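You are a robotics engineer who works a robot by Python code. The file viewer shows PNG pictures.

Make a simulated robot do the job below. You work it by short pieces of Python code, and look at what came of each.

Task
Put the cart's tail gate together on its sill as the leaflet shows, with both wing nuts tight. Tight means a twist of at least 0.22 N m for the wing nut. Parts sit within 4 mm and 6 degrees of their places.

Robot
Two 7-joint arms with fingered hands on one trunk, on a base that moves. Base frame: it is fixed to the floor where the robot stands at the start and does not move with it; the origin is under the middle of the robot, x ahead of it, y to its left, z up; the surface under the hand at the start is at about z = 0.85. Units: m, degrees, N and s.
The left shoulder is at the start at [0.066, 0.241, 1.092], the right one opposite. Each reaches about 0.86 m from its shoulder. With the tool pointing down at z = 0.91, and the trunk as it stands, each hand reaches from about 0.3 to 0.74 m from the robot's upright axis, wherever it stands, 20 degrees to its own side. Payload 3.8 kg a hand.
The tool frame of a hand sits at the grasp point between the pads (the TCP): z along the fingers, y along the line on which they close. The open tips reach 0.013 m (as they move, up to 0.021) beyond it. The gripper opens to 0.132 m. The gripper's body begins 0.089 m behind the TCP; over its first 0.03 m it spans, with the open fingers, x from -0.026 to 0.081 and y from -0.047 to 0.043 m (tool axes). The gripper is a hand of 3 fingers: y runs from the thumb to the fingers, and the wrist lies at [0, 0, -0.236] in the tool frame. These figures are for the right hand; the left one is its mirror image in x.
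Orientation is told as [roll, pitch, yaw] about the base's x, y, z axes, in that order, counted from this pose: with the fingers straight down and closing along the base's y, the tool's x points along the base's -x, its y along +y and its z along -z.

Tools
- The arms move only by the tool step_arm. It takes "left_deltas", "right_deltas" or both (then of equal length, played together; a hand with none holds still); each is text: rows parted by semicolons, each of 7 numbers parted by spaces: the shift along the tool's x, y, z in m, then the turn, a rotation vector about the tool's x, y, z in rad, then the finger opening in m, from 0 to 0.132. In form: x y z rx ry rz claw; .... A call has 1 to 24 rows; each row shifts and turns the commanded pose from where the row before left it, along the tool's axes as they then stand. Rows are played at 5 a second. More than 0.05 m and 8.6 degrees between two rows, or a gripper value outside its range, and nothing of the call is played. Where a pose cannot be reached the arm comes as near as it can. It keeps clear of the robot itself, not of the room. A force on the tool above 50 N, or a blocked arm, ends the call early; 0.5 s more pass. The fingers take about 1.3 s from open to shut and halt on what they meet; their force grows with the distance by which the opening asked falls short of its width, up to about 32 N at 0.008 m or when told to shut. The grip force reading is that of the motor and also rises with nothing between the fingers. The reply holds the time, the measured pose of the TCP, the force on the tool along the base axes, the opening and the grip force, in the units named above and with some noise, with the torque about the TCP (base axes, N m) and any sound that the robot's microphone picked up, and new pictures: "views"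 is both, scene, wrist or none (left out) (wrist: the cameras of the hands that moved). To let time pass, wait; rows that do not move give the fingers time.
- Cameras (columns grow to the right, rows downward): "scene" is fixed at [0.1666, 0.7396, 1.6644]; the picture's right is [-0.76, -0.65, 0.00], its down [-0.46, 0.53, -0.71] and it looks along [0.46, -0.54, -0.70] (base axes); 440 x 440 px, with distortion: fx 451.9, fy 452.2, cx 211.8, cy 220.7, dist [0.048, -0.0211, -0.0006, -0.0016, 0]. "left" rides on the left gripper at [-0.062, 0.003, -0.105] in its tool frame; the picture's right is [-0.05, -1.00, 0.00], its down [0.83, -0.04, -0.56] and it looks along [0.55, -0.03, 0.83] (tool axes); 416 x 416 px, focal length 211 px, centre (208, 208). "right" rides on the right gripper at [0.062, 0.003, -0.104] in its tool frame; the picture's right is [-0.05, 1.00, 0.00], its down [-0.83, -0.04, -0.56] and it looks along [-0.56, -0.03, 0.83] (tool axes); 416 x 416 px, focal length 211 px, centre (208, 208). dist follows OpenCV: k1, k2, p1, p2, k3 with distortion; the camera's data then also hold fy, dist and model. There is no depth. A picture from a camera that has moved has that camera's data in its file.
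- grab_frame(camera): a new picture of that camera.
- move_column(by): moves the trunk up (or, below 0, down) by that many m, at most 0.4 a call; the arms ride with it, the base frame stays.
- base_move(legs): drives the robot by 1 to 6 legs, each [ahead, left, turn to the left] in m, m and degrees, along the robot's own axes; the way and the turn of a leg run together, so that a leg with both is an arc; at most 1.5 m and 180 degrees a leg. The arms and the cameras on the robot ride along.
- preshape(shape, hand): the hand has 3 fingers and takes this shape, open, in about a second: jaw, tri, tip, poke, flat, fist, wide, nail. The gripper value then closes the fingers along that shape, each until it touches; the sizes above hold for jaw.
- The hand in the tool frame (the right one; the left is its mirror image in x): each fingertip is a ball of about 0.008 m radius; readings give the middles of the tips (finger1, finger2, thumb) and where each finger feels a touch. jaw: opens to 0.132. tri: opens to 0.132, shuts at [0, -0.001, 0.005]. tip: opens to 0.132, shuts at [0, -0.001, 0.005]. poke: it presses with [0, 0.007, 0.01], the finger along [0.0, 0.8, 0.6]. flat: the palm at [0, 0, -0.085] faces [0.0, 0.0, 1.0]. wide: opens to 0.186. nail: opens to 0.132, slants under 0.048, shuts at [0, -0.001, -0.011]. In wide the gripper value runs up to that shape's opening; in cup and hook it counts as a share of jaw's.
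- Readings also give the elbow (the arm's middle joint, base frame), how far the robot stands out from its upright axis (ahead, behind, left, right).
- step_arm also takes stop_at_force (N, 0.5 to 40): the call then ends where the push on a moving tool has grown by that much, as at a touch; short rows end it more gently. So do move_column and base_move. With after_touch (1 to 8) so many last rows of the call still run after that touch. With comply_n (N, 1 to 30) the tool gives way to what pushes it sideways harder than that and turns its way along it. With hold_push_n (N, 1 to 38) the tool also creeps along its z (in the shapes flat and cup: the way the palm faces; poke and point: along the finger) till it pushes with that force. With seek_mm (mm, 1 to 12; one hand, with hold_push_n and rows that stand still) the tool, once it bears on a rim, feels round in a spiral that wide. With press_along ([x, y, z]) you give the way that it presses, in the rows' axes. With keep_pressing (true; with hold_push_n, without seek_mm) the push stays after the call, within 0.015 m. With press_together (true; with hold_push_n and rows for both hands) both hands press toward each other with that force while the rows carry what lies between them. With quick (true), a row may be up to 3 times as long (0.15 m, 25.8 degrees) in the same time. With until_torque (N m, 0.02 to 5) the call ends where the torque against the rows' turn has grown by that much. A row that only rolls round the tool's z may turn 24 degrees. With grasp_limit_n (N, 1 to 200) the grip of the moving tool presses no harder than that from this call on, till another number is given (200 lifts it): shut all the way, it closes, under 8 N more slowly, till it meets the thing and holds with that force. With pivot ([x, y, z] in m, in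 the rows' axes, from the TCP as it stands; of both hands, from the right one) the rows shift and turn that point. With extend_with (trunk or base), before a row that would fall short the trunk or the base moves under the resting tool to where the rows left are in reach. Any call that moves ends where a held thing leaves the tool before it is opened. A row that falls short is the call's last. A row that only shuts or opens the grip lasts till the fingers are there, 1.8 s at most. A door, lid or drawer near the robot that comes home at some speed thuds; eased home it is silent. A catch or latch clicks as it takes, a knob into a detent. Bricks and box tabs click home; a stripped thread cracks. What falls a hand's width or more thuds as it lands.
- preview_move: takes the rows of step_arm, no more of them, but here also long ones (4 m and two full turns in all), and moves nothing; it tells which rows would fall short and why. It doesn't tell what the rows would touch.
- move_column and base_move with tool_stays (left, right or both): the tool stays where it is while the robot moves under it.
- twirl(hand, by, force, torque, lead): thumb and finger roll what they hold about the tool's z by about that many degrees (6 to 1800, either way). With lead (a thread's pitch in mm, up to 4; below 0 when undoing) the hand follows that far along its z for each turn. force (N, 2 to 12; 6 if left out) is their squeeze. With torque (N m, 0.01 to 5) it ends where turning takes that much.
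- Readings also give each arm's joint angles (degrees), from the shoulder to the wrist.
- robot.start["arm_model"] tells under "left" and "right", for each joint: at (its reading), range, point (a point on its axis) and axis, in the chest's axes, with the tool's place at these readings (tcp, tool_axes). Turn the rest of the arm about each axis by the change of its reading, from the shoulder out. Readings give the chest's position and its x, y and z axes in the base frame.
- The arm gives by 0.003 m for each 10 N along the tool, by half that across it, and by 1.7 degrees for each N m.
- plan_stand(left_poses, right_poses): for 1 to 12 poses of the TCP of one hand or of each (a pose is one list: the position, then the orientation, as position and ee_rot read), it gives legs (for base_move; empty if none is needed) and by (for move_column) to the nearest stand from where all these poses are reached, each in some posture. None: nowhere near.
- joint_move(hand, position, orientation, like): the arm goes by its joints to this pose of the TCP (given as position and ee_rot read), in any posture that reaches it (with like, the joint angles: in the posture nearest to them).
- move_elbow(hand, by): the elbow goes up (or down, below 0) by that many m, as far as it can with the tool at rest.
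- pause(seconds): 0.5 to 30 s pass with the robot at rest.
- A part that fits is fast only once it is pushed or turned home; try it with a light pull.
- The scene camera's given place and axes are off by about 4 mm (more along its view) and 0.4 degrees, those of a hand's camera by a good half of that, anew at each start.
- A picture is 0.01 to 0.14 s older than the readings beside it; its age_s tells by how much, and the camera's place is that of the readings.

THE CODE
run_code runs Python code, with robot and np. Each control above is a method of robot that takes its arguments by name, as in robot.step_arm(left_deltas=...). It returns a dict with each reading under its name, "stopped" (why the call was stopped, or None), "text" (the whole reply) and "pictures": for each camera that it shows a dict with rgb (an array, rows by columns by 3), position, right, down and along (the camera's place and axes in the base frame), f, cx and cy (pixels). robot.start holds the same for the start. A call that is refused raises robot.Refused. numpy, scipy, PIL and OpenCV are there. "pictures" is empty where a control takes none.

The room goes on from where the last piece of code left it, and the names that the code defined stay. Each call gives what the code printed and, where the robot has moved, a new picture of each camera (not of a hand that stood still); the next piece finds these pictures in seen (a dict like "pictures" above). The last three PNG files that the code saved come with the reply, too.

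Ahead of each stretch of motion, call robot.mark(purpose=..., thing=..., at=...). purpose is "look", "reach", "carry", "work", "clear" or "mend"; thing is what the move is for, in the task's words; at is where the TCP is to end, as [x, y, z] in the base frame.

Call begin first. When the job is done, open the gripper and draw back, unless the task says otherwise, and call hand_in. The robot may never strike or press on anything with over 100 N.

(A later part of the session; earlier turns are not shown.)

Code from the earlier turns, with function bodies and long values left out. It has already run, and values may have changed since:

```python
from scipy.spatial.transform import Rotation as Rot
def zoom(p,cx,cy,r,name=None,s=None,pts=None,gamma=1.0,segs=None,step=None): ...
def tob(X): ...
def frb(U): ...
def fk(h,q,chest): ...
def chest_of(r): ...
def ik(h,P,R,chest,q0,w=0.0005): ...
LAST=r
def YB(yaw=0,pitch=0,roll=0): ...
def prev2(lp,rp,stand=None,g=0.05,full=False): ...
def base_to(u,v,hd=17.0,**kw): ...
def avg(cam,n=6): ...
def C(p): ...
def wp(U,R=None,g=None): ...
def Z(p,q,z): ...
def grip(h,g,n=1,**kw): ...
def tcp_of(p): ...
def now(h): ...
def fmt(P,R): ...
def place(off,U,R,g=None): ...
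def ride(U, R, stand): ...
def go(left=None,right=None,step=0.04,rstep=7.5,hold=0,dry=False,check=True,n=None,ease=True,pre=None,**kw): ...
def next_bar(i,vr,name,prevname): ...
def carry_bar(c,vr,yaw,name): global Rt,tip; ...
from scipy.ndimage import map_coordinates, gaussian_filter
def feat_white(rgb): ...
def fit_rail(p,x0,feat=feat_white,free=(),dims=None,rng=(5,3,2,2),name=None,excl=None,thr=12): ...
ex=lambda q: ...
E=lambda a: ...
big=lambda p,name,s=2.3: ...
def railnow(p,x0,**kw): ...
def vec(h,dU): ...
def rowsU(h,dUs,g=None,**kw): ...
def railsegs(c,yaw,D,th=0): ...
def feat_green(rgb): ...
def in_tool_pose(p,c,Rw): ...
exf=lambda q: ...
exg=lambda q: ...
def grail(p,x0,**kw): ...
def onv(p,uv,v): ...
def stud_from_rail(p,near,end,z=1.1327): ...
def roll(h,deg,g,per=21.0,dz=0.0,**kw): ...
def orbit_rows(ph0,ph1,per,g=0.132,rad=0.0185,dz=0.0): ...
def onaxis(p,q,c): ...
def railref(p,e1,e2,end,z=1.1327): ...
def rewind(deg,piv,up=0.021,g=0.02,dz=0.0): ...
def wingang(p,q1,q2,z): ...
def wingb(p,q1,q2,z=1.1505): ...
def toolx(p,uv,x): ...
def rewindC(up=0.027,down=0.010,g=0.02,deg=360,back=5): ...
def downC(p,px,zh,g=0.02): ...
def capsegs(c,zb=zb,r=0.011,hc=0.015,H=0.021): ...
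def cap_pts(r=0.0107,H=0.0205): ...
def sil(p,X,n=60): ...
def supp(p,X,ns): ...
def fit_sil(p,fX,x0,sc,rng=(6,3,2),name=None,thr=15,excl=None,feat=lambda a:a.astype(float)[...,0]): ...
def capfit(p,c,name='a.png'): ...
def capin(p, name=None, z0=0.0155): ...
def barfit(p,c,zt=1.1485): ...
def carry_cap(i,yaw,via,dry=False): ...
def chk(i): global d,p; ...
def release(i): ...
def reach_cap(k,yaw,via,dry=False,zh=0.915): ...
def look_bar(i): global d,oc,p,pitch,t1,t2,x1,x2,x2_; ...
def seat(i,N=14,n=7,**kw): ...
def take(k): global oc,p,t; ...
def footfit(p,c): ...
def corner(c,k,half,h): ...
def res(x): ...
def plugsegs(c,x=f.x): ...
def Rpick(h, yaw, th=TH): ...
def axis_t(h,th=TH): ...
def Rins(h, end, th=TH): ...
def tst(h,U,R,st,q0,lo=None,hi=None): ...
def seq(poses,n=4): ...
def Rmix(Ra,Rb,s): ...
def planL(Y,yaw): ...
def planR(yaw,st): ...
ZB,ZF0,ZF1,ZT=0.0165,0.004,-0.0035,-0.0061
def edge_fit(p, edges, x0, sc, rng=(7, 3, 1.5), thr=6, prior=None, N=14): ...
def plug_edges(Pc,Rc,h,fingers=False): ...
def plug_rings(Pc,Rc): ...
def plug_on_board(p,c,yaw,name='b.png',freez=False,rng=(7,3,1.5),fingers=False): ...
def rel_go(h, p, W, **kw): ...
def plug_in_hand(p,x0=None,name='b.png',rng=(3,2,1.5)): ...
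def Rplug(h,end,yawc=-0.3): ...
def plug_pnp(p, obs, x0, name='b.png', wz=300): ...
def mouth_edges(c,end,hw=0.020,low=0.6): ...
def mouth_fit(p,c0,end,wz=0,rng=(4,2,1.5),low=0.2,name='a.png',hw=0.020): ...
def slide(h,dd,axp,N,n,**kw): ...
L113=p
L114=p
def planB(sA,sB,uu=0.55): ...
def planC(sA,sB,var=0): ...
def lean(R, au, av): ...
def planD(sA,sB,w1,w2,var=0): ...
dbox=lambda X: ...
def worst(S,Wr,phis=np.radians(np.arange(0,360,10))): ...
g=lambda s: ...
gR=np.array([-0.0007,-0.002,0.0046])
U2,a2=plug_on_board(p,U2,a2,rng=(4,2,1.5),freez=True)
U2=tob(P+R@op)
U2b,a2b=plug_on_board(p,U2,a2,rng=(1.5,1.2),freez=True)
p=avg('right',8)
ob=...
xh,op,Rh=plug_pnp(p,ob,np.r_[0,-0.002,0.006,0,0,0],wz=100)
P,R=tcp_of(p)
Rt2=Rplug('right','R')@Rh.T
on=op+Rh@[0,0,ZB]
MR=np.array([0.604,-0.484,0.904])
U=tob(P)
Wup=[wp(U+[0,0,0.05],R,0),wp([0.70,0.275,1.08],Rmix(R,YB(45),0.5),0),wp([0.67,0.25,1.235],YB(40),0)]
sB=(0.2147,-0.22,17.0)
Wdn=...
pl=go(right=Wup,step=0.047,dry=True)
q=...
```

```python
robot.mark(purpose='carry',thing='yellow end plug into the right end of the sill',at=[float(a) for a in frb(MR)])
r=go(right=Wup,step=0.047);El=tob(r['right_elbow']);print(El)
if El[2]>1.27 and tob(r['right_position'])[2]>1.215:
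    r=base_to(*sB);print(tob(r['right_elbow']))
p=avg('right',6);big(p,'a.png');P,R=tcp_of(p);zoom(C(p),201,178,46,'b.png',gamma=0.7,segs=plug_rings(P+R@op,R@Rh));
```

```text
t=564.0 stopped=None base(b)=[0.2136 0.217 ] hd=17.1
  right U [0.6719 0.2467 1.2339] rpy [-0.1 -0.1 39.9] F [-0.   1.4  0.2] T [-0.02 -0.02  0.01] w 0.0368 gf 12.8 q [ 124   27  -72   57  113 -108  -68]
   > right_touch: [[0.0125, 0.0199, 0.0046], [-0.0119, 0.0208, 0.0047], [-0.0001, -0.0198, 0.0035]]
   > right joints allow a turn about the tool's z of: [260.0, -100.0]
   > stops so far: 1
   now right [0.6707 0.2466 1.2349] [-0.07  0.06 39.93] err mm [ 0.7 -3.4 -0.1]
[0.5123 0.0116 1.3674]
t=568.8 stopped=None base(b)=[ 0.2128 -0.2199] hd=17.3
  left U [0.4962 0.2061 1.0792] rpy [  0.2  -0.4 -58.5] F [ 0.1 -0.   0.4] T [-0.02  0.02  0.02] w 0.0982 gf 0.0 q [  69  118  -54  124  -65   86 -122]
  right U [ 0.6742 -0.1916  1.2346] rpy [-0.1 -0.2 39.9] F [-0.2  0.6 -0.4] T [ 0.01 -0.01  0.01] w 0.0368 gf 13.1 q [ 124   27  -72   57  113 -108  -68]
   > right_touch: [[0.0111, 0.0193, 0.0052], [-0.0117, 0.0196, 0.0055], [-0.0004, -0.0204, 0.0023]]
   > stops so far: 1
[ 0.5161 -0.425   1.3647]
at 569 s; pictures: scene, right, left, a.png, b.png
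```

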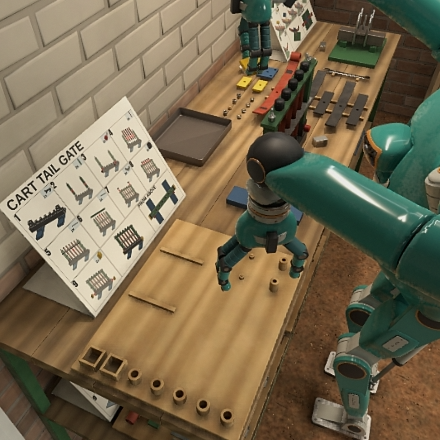

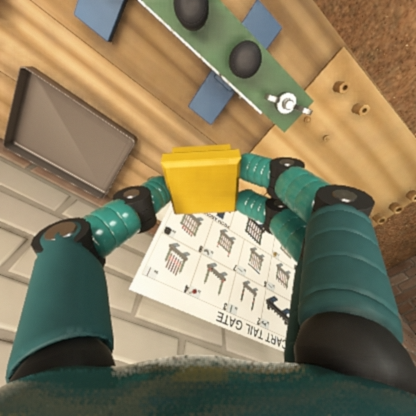

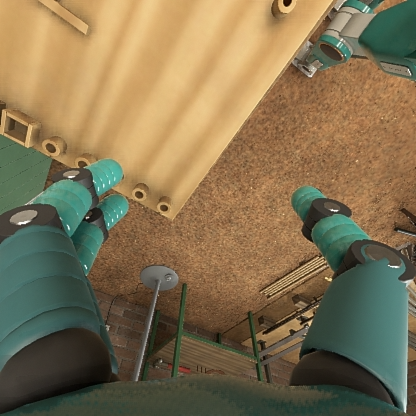

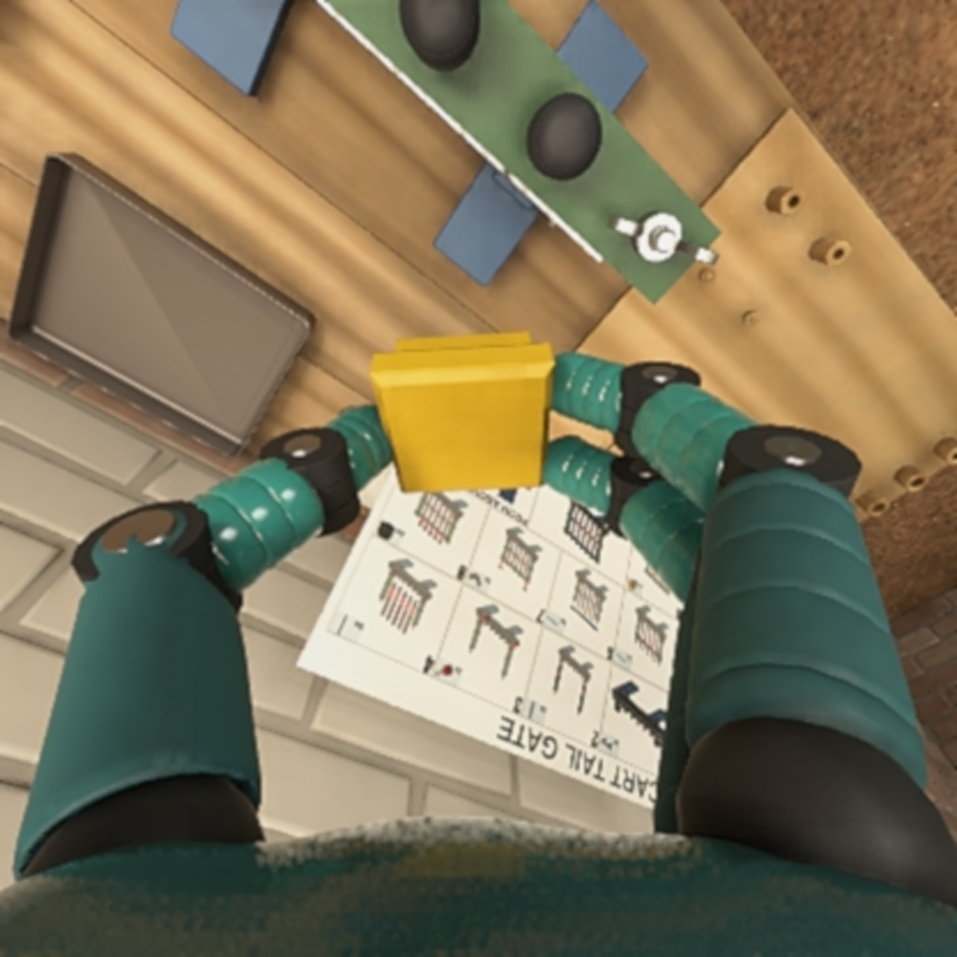

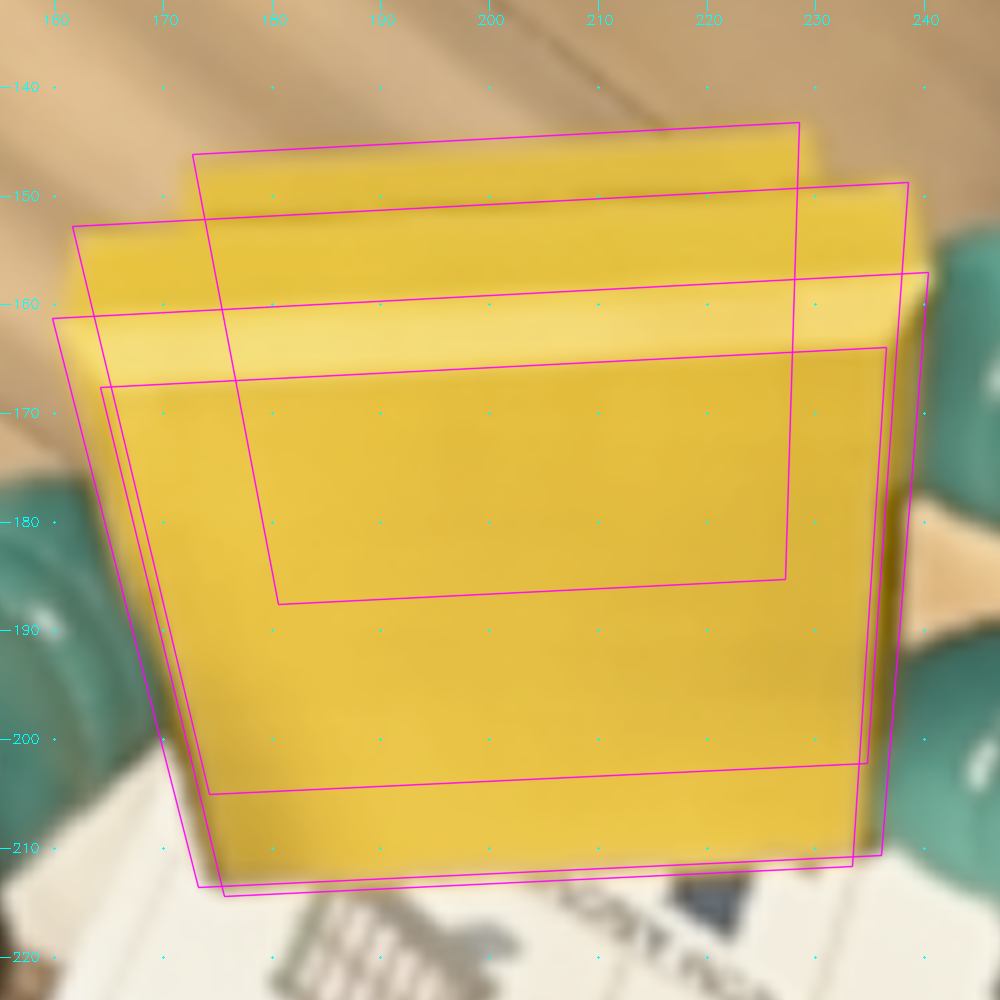

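```python
W=[wp([0.65,-0.40,1.24],YB(5),0),wp([0.618,-0.585,1.19],Rmix(YB(-25),Rt2,0.1),0),wp([0.606,-0.585,1.05],Rmix(YB(-25),Rt2,0.6),0),wp([0.604,-0.555,0.96],Rmix(YB(-25),Rt2,0.95),0),place(on,MR+[0,-0.022,0.010],Rt2,0)]
pl=go(right=W,step=0.047,dry=True)
HP=np.array([[x,y,z] for x in(-0.026,0.081) for y in(-0.047,0.043) for z in(-0.089,-0.12)]+[[x,y,z] for x in(-0.024,0.024) for y,z in((0.06,-0.045),(0.05,-0.015),(0.03,0.014),(-0.03,0.014),(-0.06,-0.045),(0.05,-0.08))]+[[x,y,0.025] for x in(-0.022,0.022) for y in(-0.022,0.022)]+[[x,y,z] for x in(-0.042,0.042) for y in(-0.03,0.03) for z in(-0.17,-0.236)])
lo=np.array([0.585,-0.477,0.93]);hi=np.array([0.625,-0.133,1.158])
for P_,R_,g_ in pl['right']:
    X=tob(P_+HP@R_.T);print(tob(P_).round(3),'gate',dbox(X).min().round(3),'lowest',X[:,2].min().round(3),'lowest beyond v=-0.565',X[X[:,1]<-0.565,2].min().round(3) if (X[:,1]<-0.565).any() else None)
```

```text
23 rows; preview: every row is in reach
[ 0.672 -0.215  1.236] gate 0.055 lowest 1.211 lowest beyond v=-0.565 None
[ 0.667 -0.261  1.238] gate 0.056 lowest 1.213 lowest beyond v=-0.565 None
[ 0.662 -0.306  1.239] gate 0.057 lowest 1.214 lowest beyond v=-0.565 None
[ 0.657 -0.349  1.24 ] gate 0.057 lowest 1.215 lowest beyond v=-0.565 None
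[ 0.651 -0.391  1.24 ] gate 0.057 lowest 1.215 lowest beyond v=-0.565 None
[ 0.645 -0.435  1.238] gate 0.055 lowest 1.212 lowest beyond v=-0.565 None
[ 0.638 -0.481  1.231] gate 0.05 lowest 1.205 lowest beyond v=-0.565 None
[ 0.631 -0.526  1.221] gate 0.046 lowest 1.194 lowest beyond v=-0.565 1.262
[ 0.624 -0.564  1.208] gate 0.063 lowest 1.18 lowest beyond v=-0.565 1.18
[ 0.619 -0.584  1.194] gate 0.073 lowest 1.165 lowest beyond v=-0.565 1.165
[ 0.616 -0.585  1.179] gate 0.069 lowest 1.148 lowest beyond v=-0.565 1.148
[ 0.613 -0.585  1.16 ] gate 0.067 lowest 1.126 lowest beyond v=-0.565 1.126
[ 0.611 -0.585  1.138] gate 0.066 lowest 1.103 lowest beyond v=-0.565 1.103
[ 0.609 -0.585  1.114] gate 0.068 lowest 1.078 lowest beyond v=-0.565 1.078
[ 0.608 -0.585  1.09 ] gate 0.068 lowest 1.053 lowest beyond v=-0.565 1.053
[ 0.607 -0.585  1.067] gate 0.068 lowest 1.03 lowest beyond v=-0.565 1.03
[ 0.606 -0.585  1.046] gate 0.069 lowest 1.009 lowest beyond v=-0.565 1.009
[ 0.605 -0.583  1.028] gate 0.067 lowest 0.992 lowest beyond v=-0.565 0.992
[ 0.605 -0.577  1.011] gate 0.064 lowest 0.976 lowest beyond v=-0.565 0.976
[ 0.604 -0.569  0.992] gate 0.058 lowest 0.96 lowest beyond v=-0.565 0.962
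[ 0.604 -0.559  0.97 ] gate 0.05 lowest 0.94 lowest beyond v=-0.565 0.955
[ 0.605 -0.54   0.934] gate 0.034 lowest 0.906 lowest beyond v=-0.565 0.921
[ 0.606 -0.528  0.914] gate 0.021 lowest 0.887 lowest beyond v=-0.565 0.901
at 569 s; pictures: scene
```

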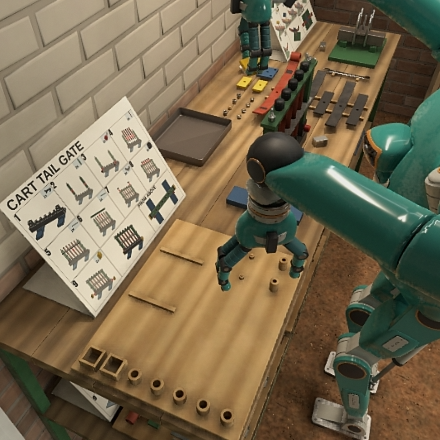

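```python
W[-1]=place(on,MR+[0,-0.024,0.016],Rt2,0)
r=go(right=W,step=0.047);print(tob(r['right_elbow']))
p=avg('right',8);R13=p;P,R=tcp_of(p);big(p,'c.png');zoom(C(p),201,150,70,'b.png',gamma=0.6,segs=plug_rings(P+R@op,R@Rh)+[np.array(e_) for e_ in mouth_edges([*MR,-0.3],'R')]);
print('nose',tob(P+R@on).round(4),'rot err',np.degrees(Rot.from_matrix(Rplug('right','R').T@R@Rh).as_rotvec()).round(1))
```

```text
t=574.4 stopped=None base(b)=[ 0.2128 -0.22  ] hd=17.3
  right U [ 0.6067 -0.5315  0.9248] rpy [  4.9  76.4 -86.4] F [ 0.7 -0.7  0.1] T [ 0.02  0.02 -0.05] w 0.0368 gf 13.0 q [ 30  76 -45  78 162 -78 -23]
   > right_touch: [[0.0107, 0.0205, 0.0051], [-0.0122, 0.0203, 0.0049], [0.0004, -0.0204, 0.0045]]
   > right joints allow a turn about the tool's z of: [190.0, -170.0]
   > stops so far: 1
   now right [ 0.6047 -0.5311  0.9243] [  5.1   76.48 -86.19] err mm [-1.5 -1.1  3.9]
[ 0.3318 -0.7557  1.1023]
nose [ 0.6026 -0.5091  0.9239] rot err [-0.1  0.1 -0.9]
at 574 s; pictures: scene, right, c.png, b.png
```

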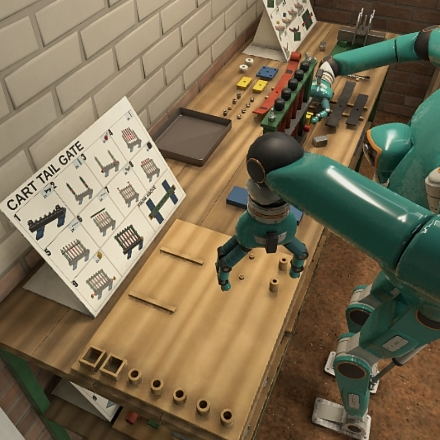

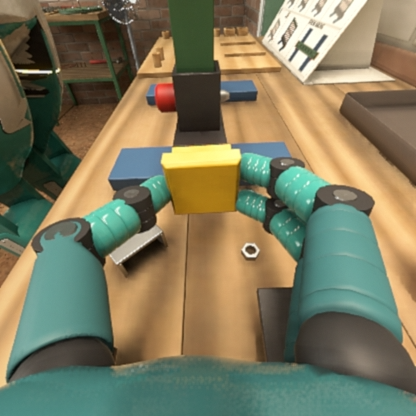

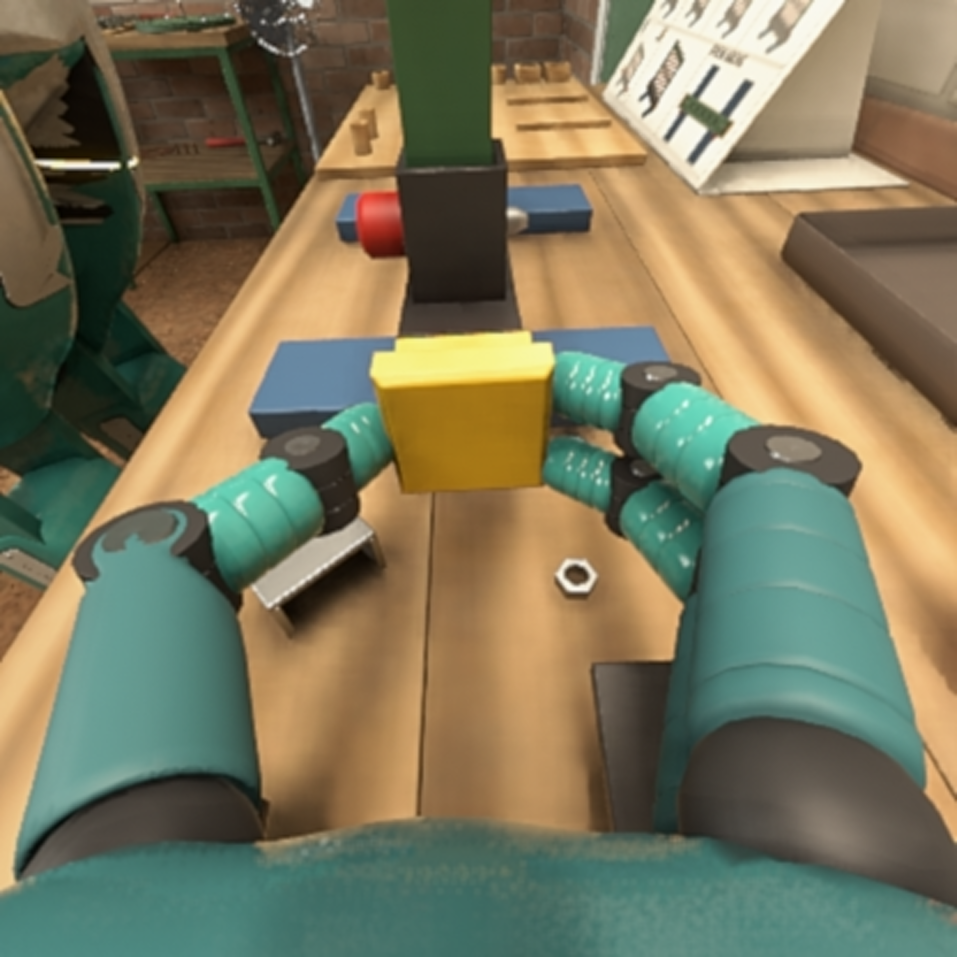

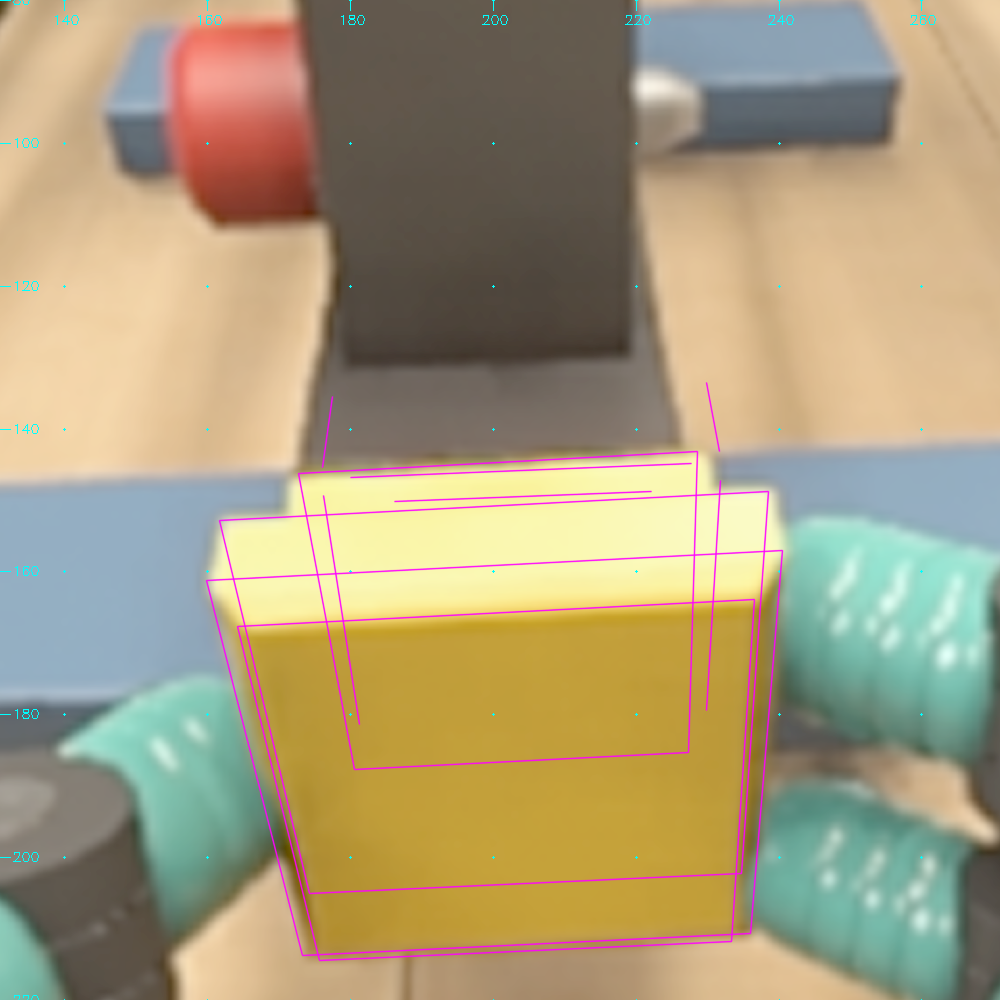

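```python
m=np.array([0.6015,-0.484,0.904])
r=rel_go('right',p,[place(on,m+[0,-0.012,0.002],Rt2,0)],step=0.015);print(tob(r['right_elbow']))
p=avg('right',10);R14=p;P,R=tcp_of(p);big(p,'c.png');m1=mouth_fit(p,m,'R',rng=(4,2,1.5),low=-0.5)
print('nose',tob(P+R@on).round(4),'rot err',np.degrees(Rot.from_matrix(Rplug('right','R').T@R@Rh).as_rotvec()).round(1))
```

```text
t=575.2 stopped=None base(b)=[ 0.2128 -0.22  ] hd=17.3
  right U [ 0.6043 -0.5175  0.9053] rpy [  1.1  76.1 -90. ] F [ 0.6  0.6 -1.3] T [0.04 0.01 0.01] w 0.0367 gf 13.1 q [ 27  72 -41  78 158 -77 -21]
   > right_touch: [[0.0109, 0.02, 0.0051], [-0.0121, 0.0205, 0.0053], [-0.0004, -0.0207, 0.0039]]
   > right joints allow a turn about the tool's z of: [190.0, -170.0]
   > stops so far: 1
   now right [ 0.6041 -0.5169  0.9054] [  0.8   76.21 -90.34] err mm [ 0.5  1.1 -1. ]
[ 0.3282 -0.754   1.0877]
mouth [ 0.6016 -0.4772  0.9025] 84 0.1
nose [ 0.602  -0.4949  0.9049] rot err [-0.  -0.2  0.1]
at 575 s; pictures: scene, right, c.png, a.png
```

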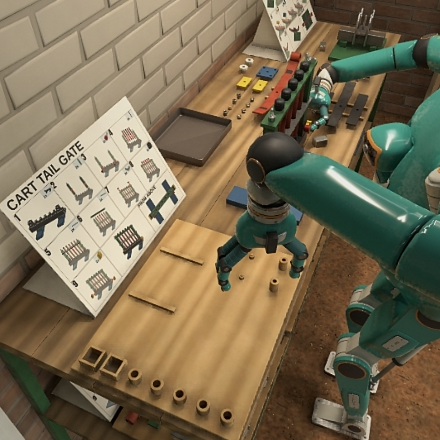

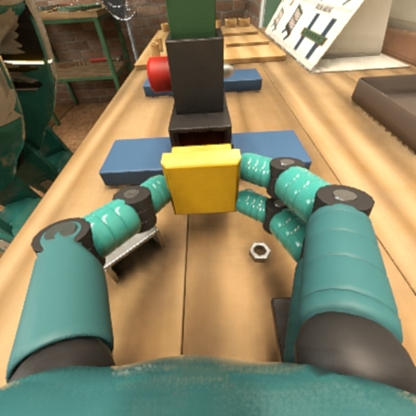

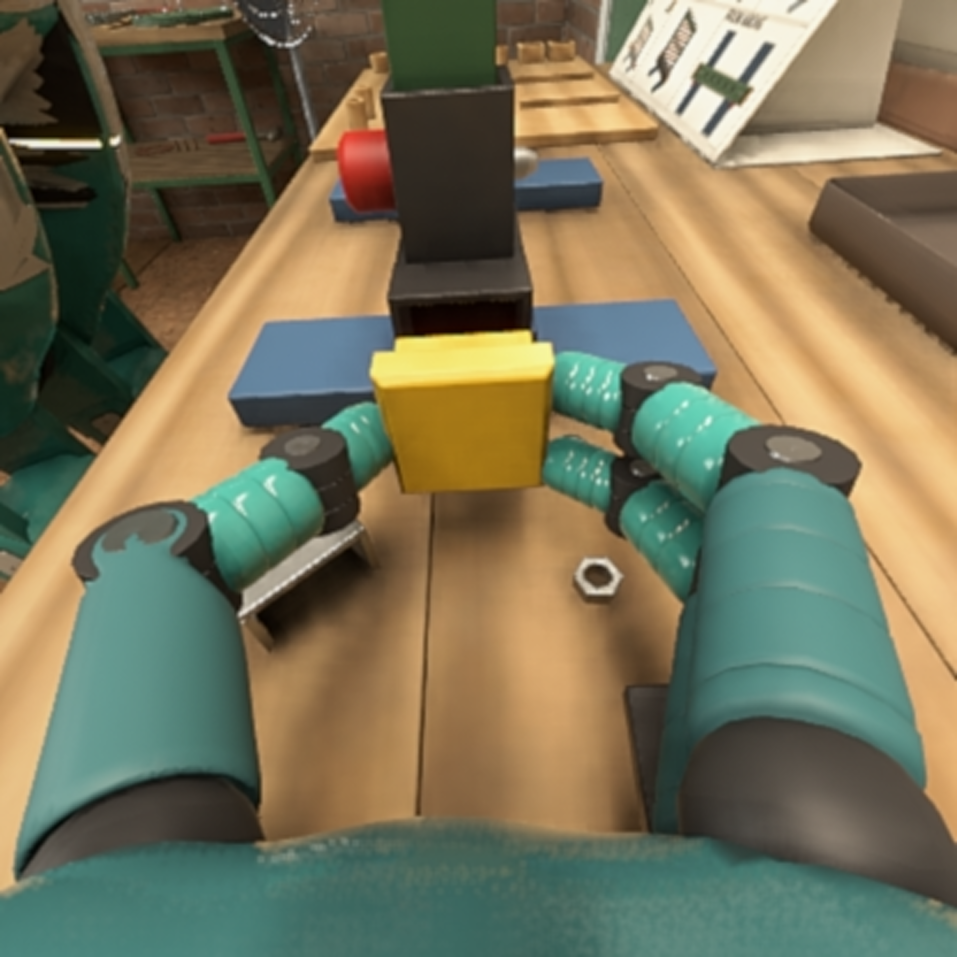

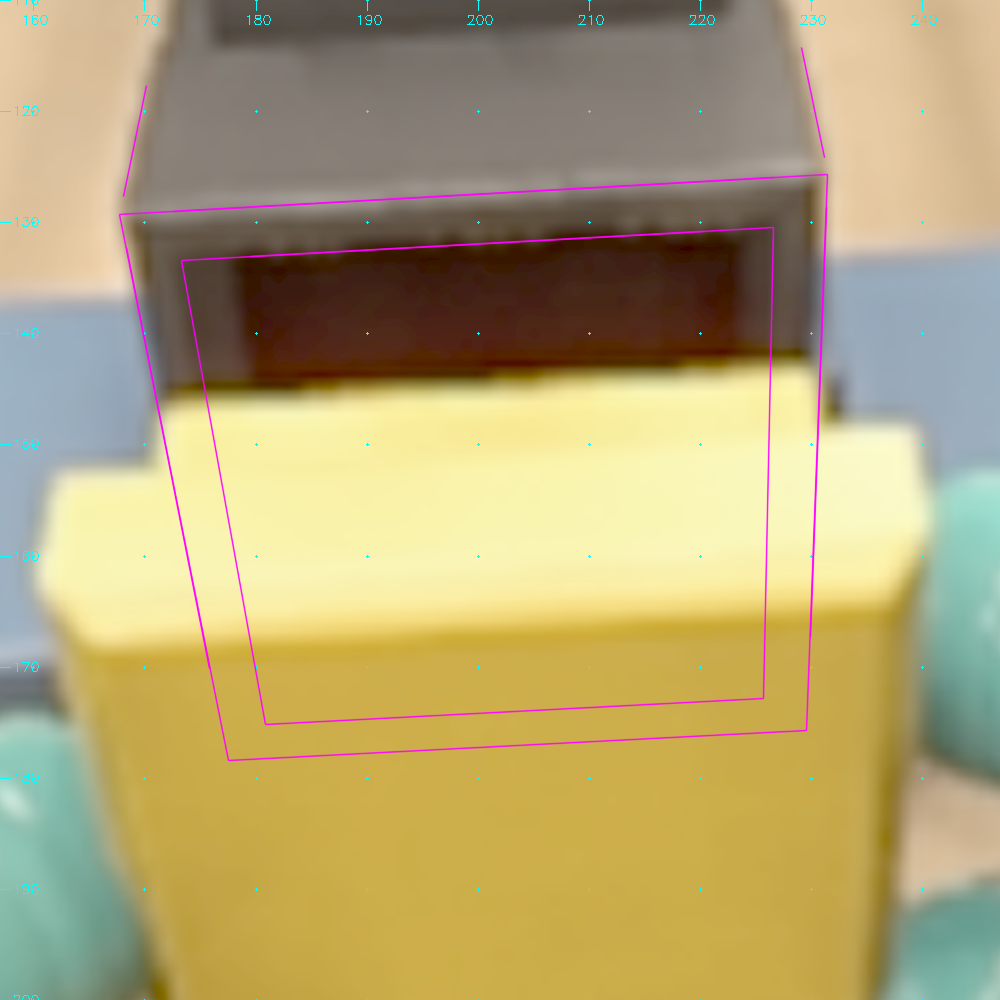

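```python
r=rel_go('right',p,[place(on,m1+[0,-0.006,0.0005],Rt2,0)],step=0.012)
p=avg('right',10);R15=p;P,R=tcp_of(p);m2=mouth_fit(p,m1,'R',rng=(3,2,1.5),low=-0.6)
print('nose',tob(P+R@on).round(4),'mouth-nose',(m2-tob(P+R@on)).round(4),'rot err',np.degrees(Rot.from_matrix(Rplug('right','R').T@R@Rh).as_rotvec()).round(1))
```

```text
t=575.9 stopped=None base(b)=[ 0.2128 -0.22  ] hd=17.3
  right U [ 0.6039 -0.507   0.9047] rpy [  1.2  76.1 -90. ] F [-0.8 -0.6 -0.3] T [ 0.03  0.   -0.01] w 0.0364 gf 12.7 q [ 26  71 -39  80 156 -75 -20]
   > right_touch: [[0.011, 0.0188, 0.0045], [-0.0122, 0.0187, 0.005], [0.0004, -0.0214, 0.0038]]
   > right joints allow a turn about the tool's z of: [190.0, -170.0]
   > stops so far: 1
   now right [ 0.6033 -0.5058  0.9041] [  1.1   76.21 -90.17] err mm [-0.4 -0.6  0.8]
mouth [ 0.6015 -0.4785  0.9018] 67 0.12
nose [ 0.6012 -0.4838  0.9037] mouth-nose [ 0.0003  0.0053 -0.0019] rot err [-0.2 -0.2  0. ]
at 576 s; pictures: scene, right, a.png
```

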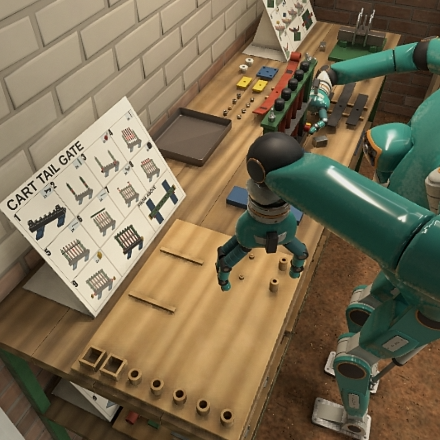

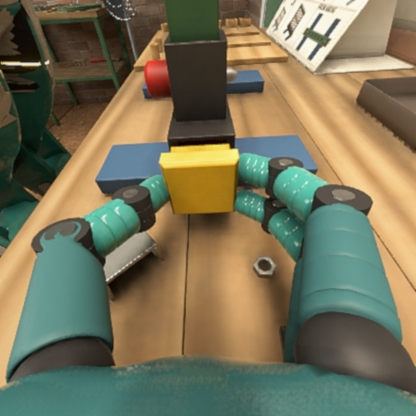

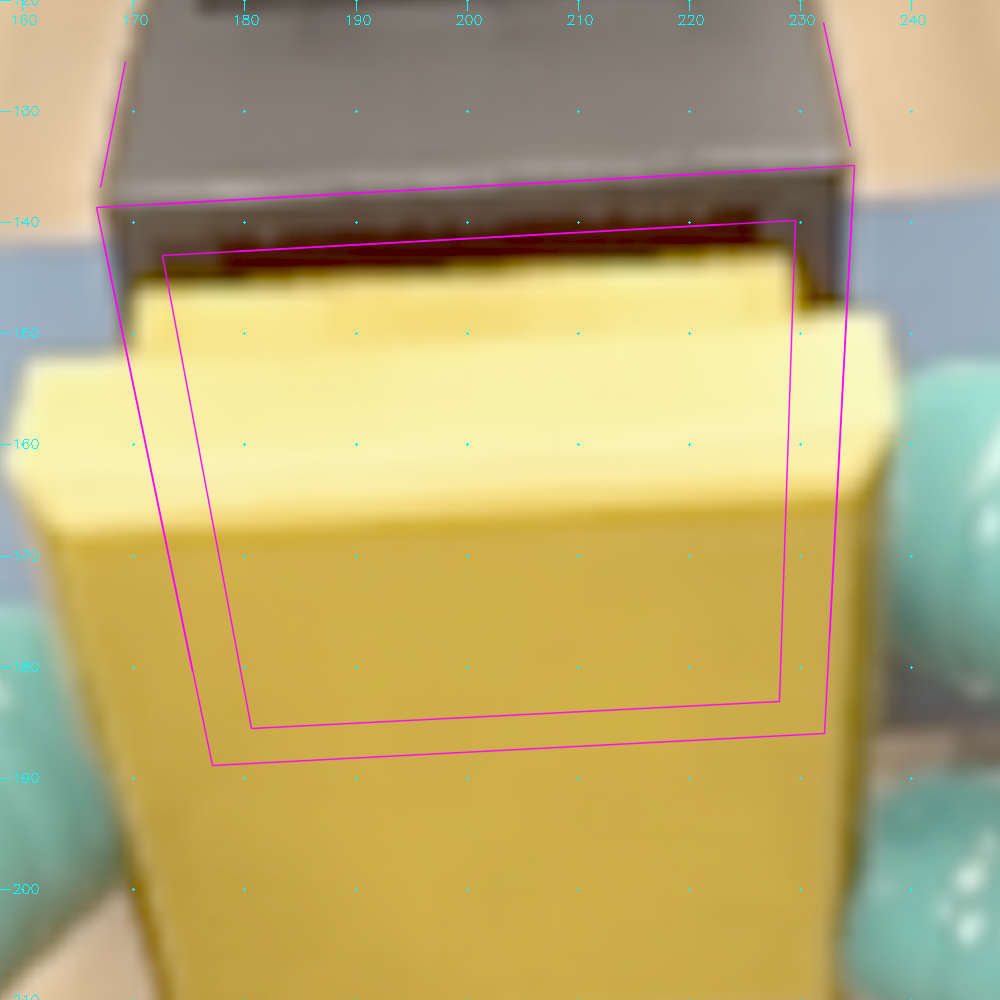

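```python
def cross(p,row,c0,slope=0.0,half=5,ch=None):
    im=p['rgb'].astype(float);im=im.mean(-1) if ch is None else im@np.array(ch,float)
    s=np.arange(-half,half+.01,0.1);v=np.mean([map_coordinates(im,[np.full_like(s,row+k),c0+s+slope*k],order=1) for k in(-1,0,1)],0)
    a,b=v[:15].mean(),v[-15:].mean();w=(v-b)/(a-b);k=np.where((w[:-1]>=.5)&(w[1:]<.5))[0]
    k=k[np.argmin(abs(k-len(s)/2))];return c0+s[k]+0.1*(w[k]-.5)/(w[k]-w[k+1])
def topz(p,rows,cl,cr,slopes,roll,W_):
    o=[]
    for r_,a,b in zip(rows,cl,cr):
        xa=cross(p,r_-roll,a,slopes[0]);xb=cross(p,r_+roll,b,slopes[1]);A=Z(p,(xa,r_-roll),0.92);B=Z(p,(xb,r_+roll),0.92);cz=tob(C(p)['position'])[2]
        k=W_/abs(A[0]-B[0]);o.append((round(cz-(cz-0.92)*k,4),round((A[0]+B[0])/2,4)))
    return o
W_=0.039
print('L113 tube top',topz(L113,[136,139,142],[179.5,178.8,178],[241.5,242.2,243],(-.22,.22),1,W_))
print('L114 tube top',topz(L114,[130,133,136],[182,181,180],[234,235,235.5],(-.22,.22),0.8,W_))
print('R15 tube top',topz(R15,[124,127,130],[170.3,169.7,169],[232,232.6,233.2],(-.2,.2),-1.7,W_))
print('R14 tube top',topz(R14,[115,118,121],[171.7,171,170.3],[227.5,228.2,228.8],(-.2,.2),-1.7,W_))
Y_=[1,0.5,-1.5]
for n,p_,ra,rb,a,b in(('L113',L113,160.5,164,172.7,248.3),('L114',L114,141,143,178.2,237.7),('R15',R15,153.5,149.8,160.3,237.7),('R14',R14,153.5,149.8,161.7,239.5)):
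    xa=cross(p_,ra+1.5,a,-.2,3,Y_);xb=cross(p_,rb+1.5,b,.2,3,Y_);A=Z(p_,(xa,ra+1.5),0.92);B=Z(p_,(xb,rb+1.5),0.92);cz=tob(C(p_)['position'])[2];k=0.040/abs(A[0]-B[0]);print(n,'flange top',round(cz-(cz-0.92)*k,4),round((A[0]+B[0])/2,4),round(xa,1),round(xb,1))
```

```text
L113 tube top [(np.float64(0.9265), np.float64(0.6043)), (np.float64(0.9267), np.float64(0.6043)), (np.float64(0.9267), np.float64(0.6044))]
L114 tube top [(np.float64(0.9268), np.float64(0.6055)), (np.float64(0.927), np.float64(0.6054)), (np.float64(0.927), np.float64(0.6055))]
R15 tube top [(np.float64(0.9236), np.float64(0.6015)), (np.float64(0.9236), np.float64(0.6015)), (np.float64(0.9236), np.float64(0.6015))]
R14 tube top [(np.float64(0.9238), np.float64(0.6014)), (np.float64(0.9239), np.float64(0.6015)), (np.float64(0.9242), np.float64(0.6014))]
L113 flange top 0.9261 0.6049 172.0 248.5
L114 flange top 0.9264 0.6055 177.2 238.6
R15 flange top 0.9241 0.6003 160.1 238.0
R14 flange top 0.9256 0.6019 161.6 239.9
at 576 s; pictures: none, as the robot has not moved
```

```python
robot.mark(purpose='work',thing='push yellow end plug into the right end of the sill',at=[float(a) for a in frb([0.604,-0.489,0.904])])
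r=rowsU('right',[[0.0012,0.002,-0.0011]])
p=avg('right',10);R16=p;P,R=tcp_of(p);m2=mouth_fit(p,m2,'R',rng=(3,2,1.5),low=-0.7)
print('tube top',topz(p,[126,129,132],[169,168.3,167.7],[231,231.6,232.2],(-.2,.2),-1.7,W_))
xa=cross(p,155,160.5,-.2,3,Y_);xb=cross(p,151.3,238.2,.2,3,Y_);A=Z(p,(xa,155),0.92);B=Z(p,(xb,151.3),0.92);cz=tob(C(p)['position'])[2];k=0.040/abs(A[0]-B[0]);print('flange top',round(cz-(cz-0.92)*k,4),round((A[0]+B[0])/2,4),xa,xb)
```

```text
t=576.4 stopped=None base(b)=[ 0.2128 -0.22  ] hd=17.3
  right U [ 0.6055 -0.504   0.9039] rpy [  1.6  76.1 -89.5] F [-0.1 -0.3 -0.4] T [ 0.   -0.03 -0.01] w 0.0364 gf 13.6 q [ 26  70 -38  79 154 -76 -18]
   > right_touch: [[0.0107, 0.0188, 0.0047], [-0.0117, 0.0186, 0.0047], [-0.0001, -0.0214, 0.0042]]
   > right joints allow a turn about the tool's z of: [190.0, -180.0]
   > stops so far: 1
   now [ 0.6044 -0.503   0.9039] [  1.4   76.23 -89.71]
mouth [ 0.601  -0.4777  0.9026] 70 0.29
tube top [(np.float64(0.9245), np.float64(0.6009)), (np.float64(0.9244), np.float64(0.6008)), (np.float64(0.9245), np.float64(0.6009))]
flange top 0.9239 0.6013 160.18472287275566 238.18110776805253
at 576 s; pictures: scene, a.png
```

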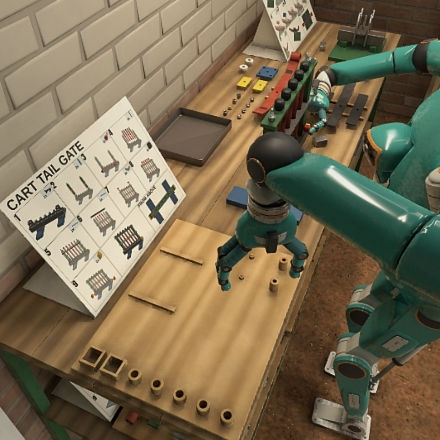

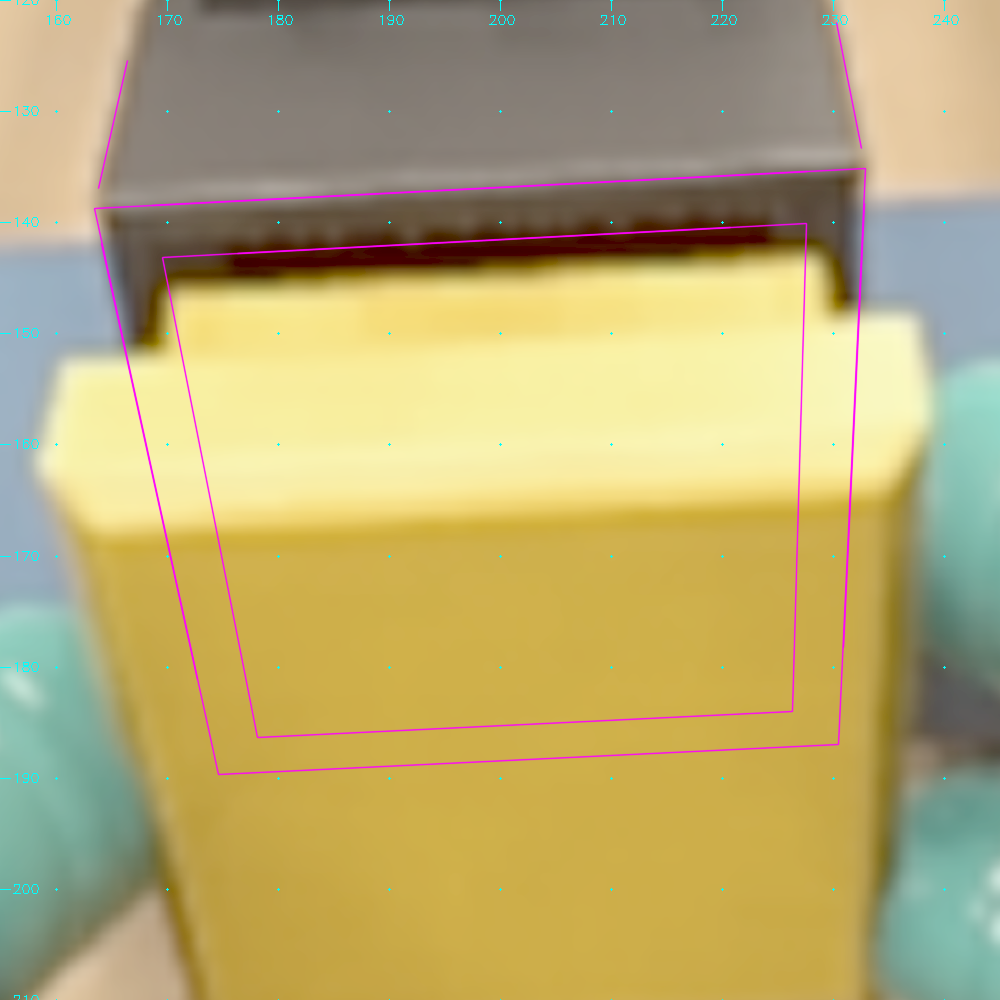

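```python
axp=R.T@Rplug('right','R')[:,2]
r=slide('right',R.T@frb([-0.0003,0,0]),axp,6,7)
p=avg('right',6);zoom(p,200,160,55,'b.png',gamma=0.6);P,R=tcp_of(p);print('nose',tob(P+R@on).round(4))
```

```text
t=578.3 stopped=None base(b)=[ 0.2128 -0.22  ] hd=17.3
  right U [ 0.6043 -0.4946  0.9037] rpy [  1.1  76.3 -89.9] F [0.2 0.1 1.2] T [ 0.    0.   -0.01] w 0.0365 gf 13.0 q [ 25  70 -38  81 154 -74 -18]
   > left_mean force: [-0.09, 0.11, 0.08]
   > right_mean force: [0.67, -1.81, 1.23]
   > right_touch: [[0.0127, 0.019, 0.0044], [-0.0121, 0.0195, 0.0054], [0.0, -0.0206, 0.0042]]
   > right joints allow a turn about the tool's z of: [190.0, -180.0]
   > stops so far: 1
nose [ 0.6018 -0.4716  0.9042]
at 578 s; pictures: scene, right, b.png
```

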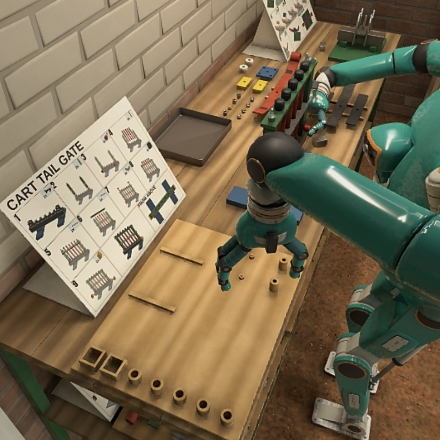

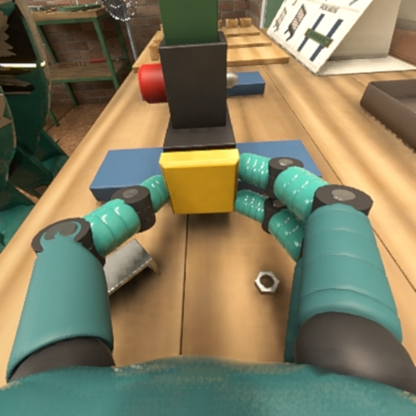

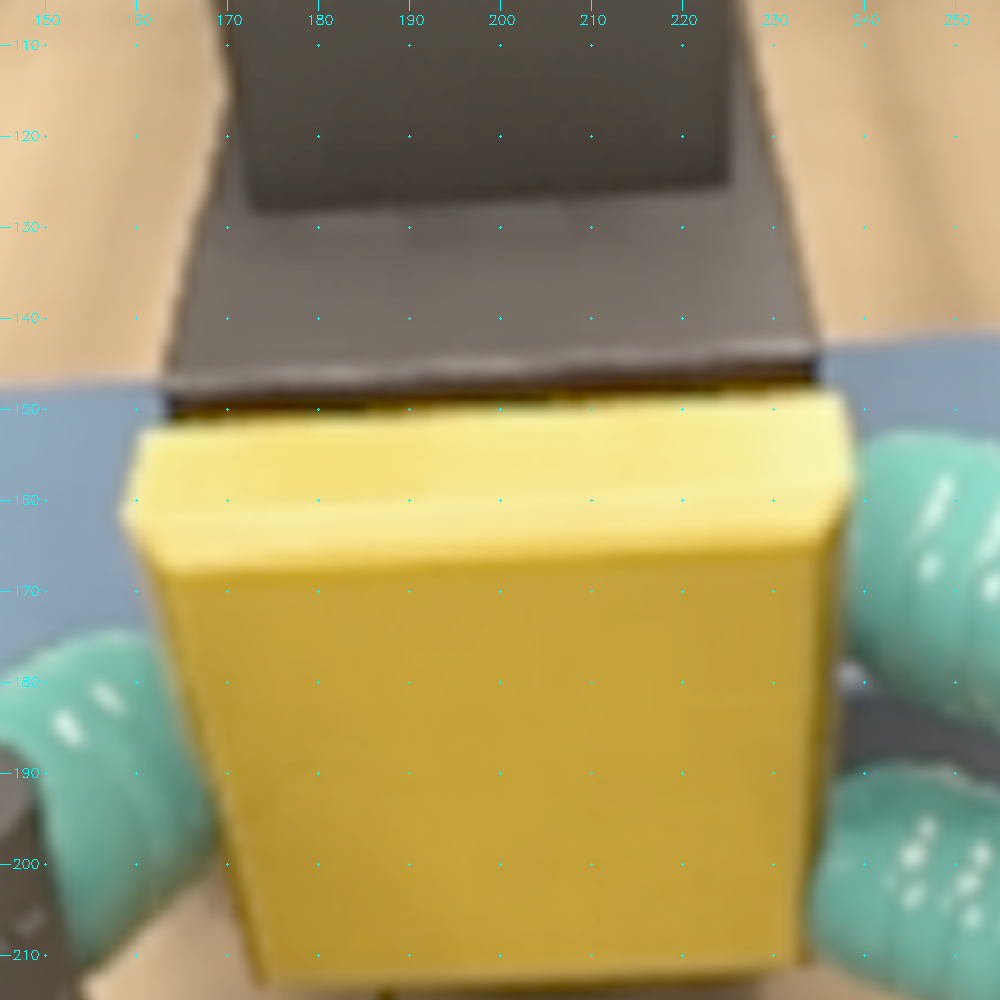

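```python
r=slide('right',[0,0,0],axp,15,5)
p=avg('right',6);zoom(p,200,160,55,'b.png',gamma=0.6);P,R=tcp_of(p);print('nose',tob(P+R@on).round(4))
```

```text
t=579.5 stopped=None base(b)=[ 0.2128 -0.2201] hd=17.3
  right U [ 0.6047 -0.4885  0.9034] rpy [  0.8  76.2 -90.3] F [ -1.4 -14.8   1.9] T [-0.01 -0.01  0.09] w 0.0369 gf 13.4 q [ 25  69 -37  82 154 -73 -17]
   > left_mean force: [-0.06, 0.01, 0.23]
   > right_mean force: [1.76, -9.09, 1.89]
   > right_touch: [[0.0105, 0.0203, 0.0034], [-0.0119, 0.0199, 0.0043], [0.0002, -0.0194, 0.0038]]
   > right joints allow a turn about the tool's z of: [190.0, -180.0]
   > heard: snap
   > stops so far: 1
nose [ 0.6012 -0.4657  0.9034]
at 580 s; pictures: scene, right, b.png
```

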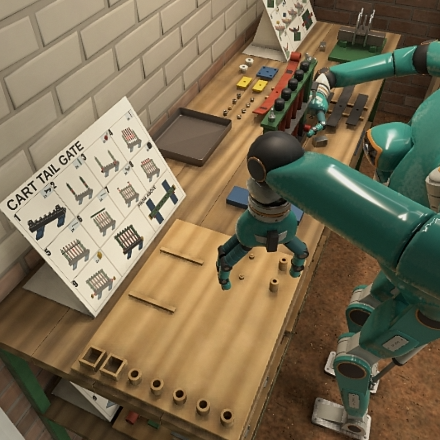

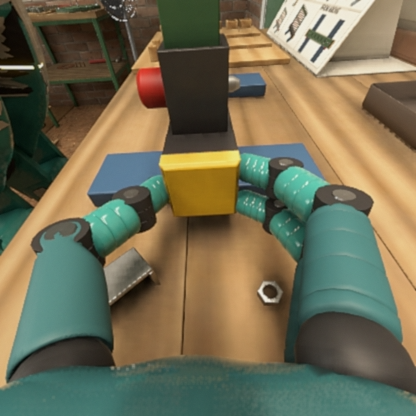

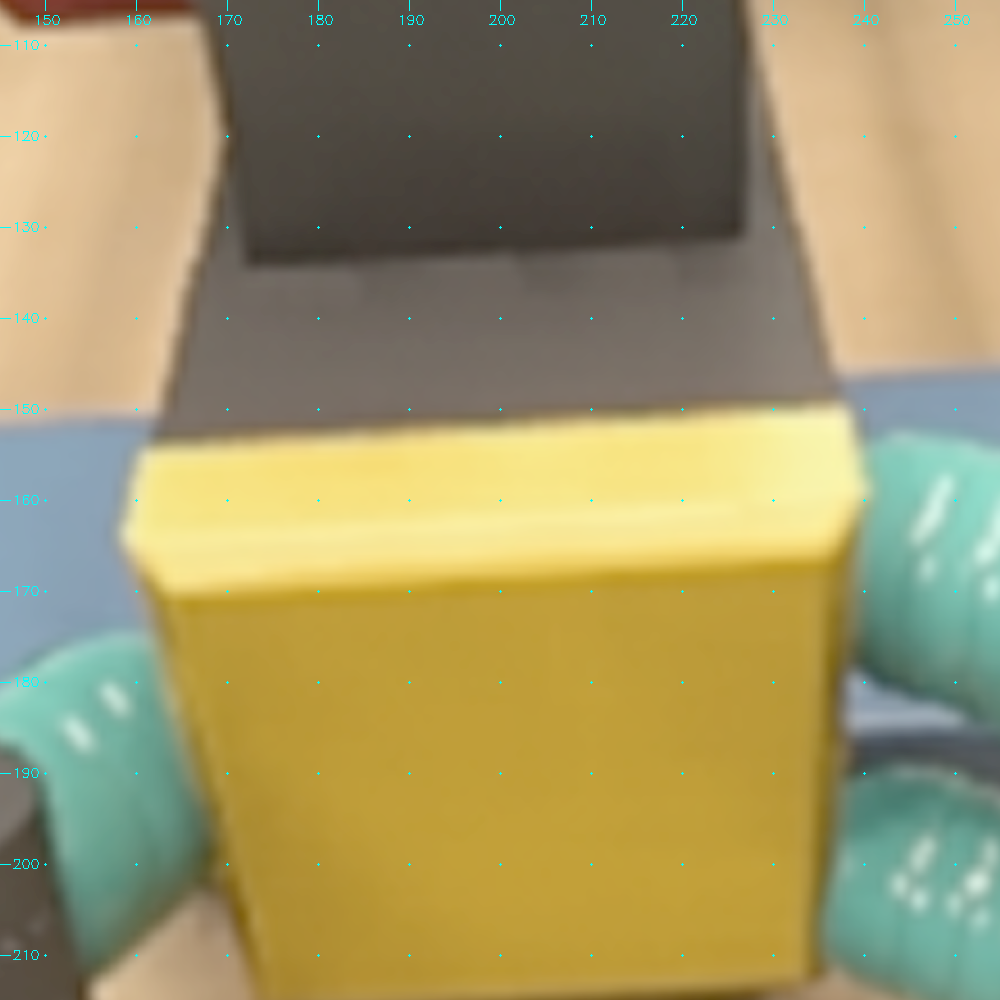

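```python
robot.mark(purpose='clear',thing='yellow end plug, right end; hands clear of the gate',at=[float(a) for a in frb([0.52,-0.66,1.06])])
r=rowsU('right',[[0,-0.003,0],[0,-0.002,0.001],[0,-0.012,0.005],[0,-0.022,0.022]],g=0.055)
p=avg('right',8);R17=p;big(p,'a.png');zoom(p,200,150,60,'b.png',gamma=0.6)
P,R=now('right');W=[wp([0.585,-0.59,0.99],R,0.09),wp([0.53,-0.66,1.07],R,0.132)]
go(right=W,step=0.047,dry=True);
```

```text
t=580.8 stopped=None base(b)=[ 0.2128 -0.22  ] hd=17.3
  right U [ 0.6052 -0.5202  0.9353] rpy [  0.7  76.3 -90.1] F [-0.9 -0.1 -0.4] T [-0.02 -0.    0.01] w 0.0541 gf 0.0 q [ 20  67 -22  80 147 -81 -10]
   > right joints allow a turn about the tool's z of: [190.0, -180.0]
   > stops so far: 1
   now [ 0.6046 -0.5193  0.9351] [  0.57  76.4  -90.39]
6 rows; preview: every row is in reach
at 581 s; pictures: scene, right, left, a.png, b.png
```

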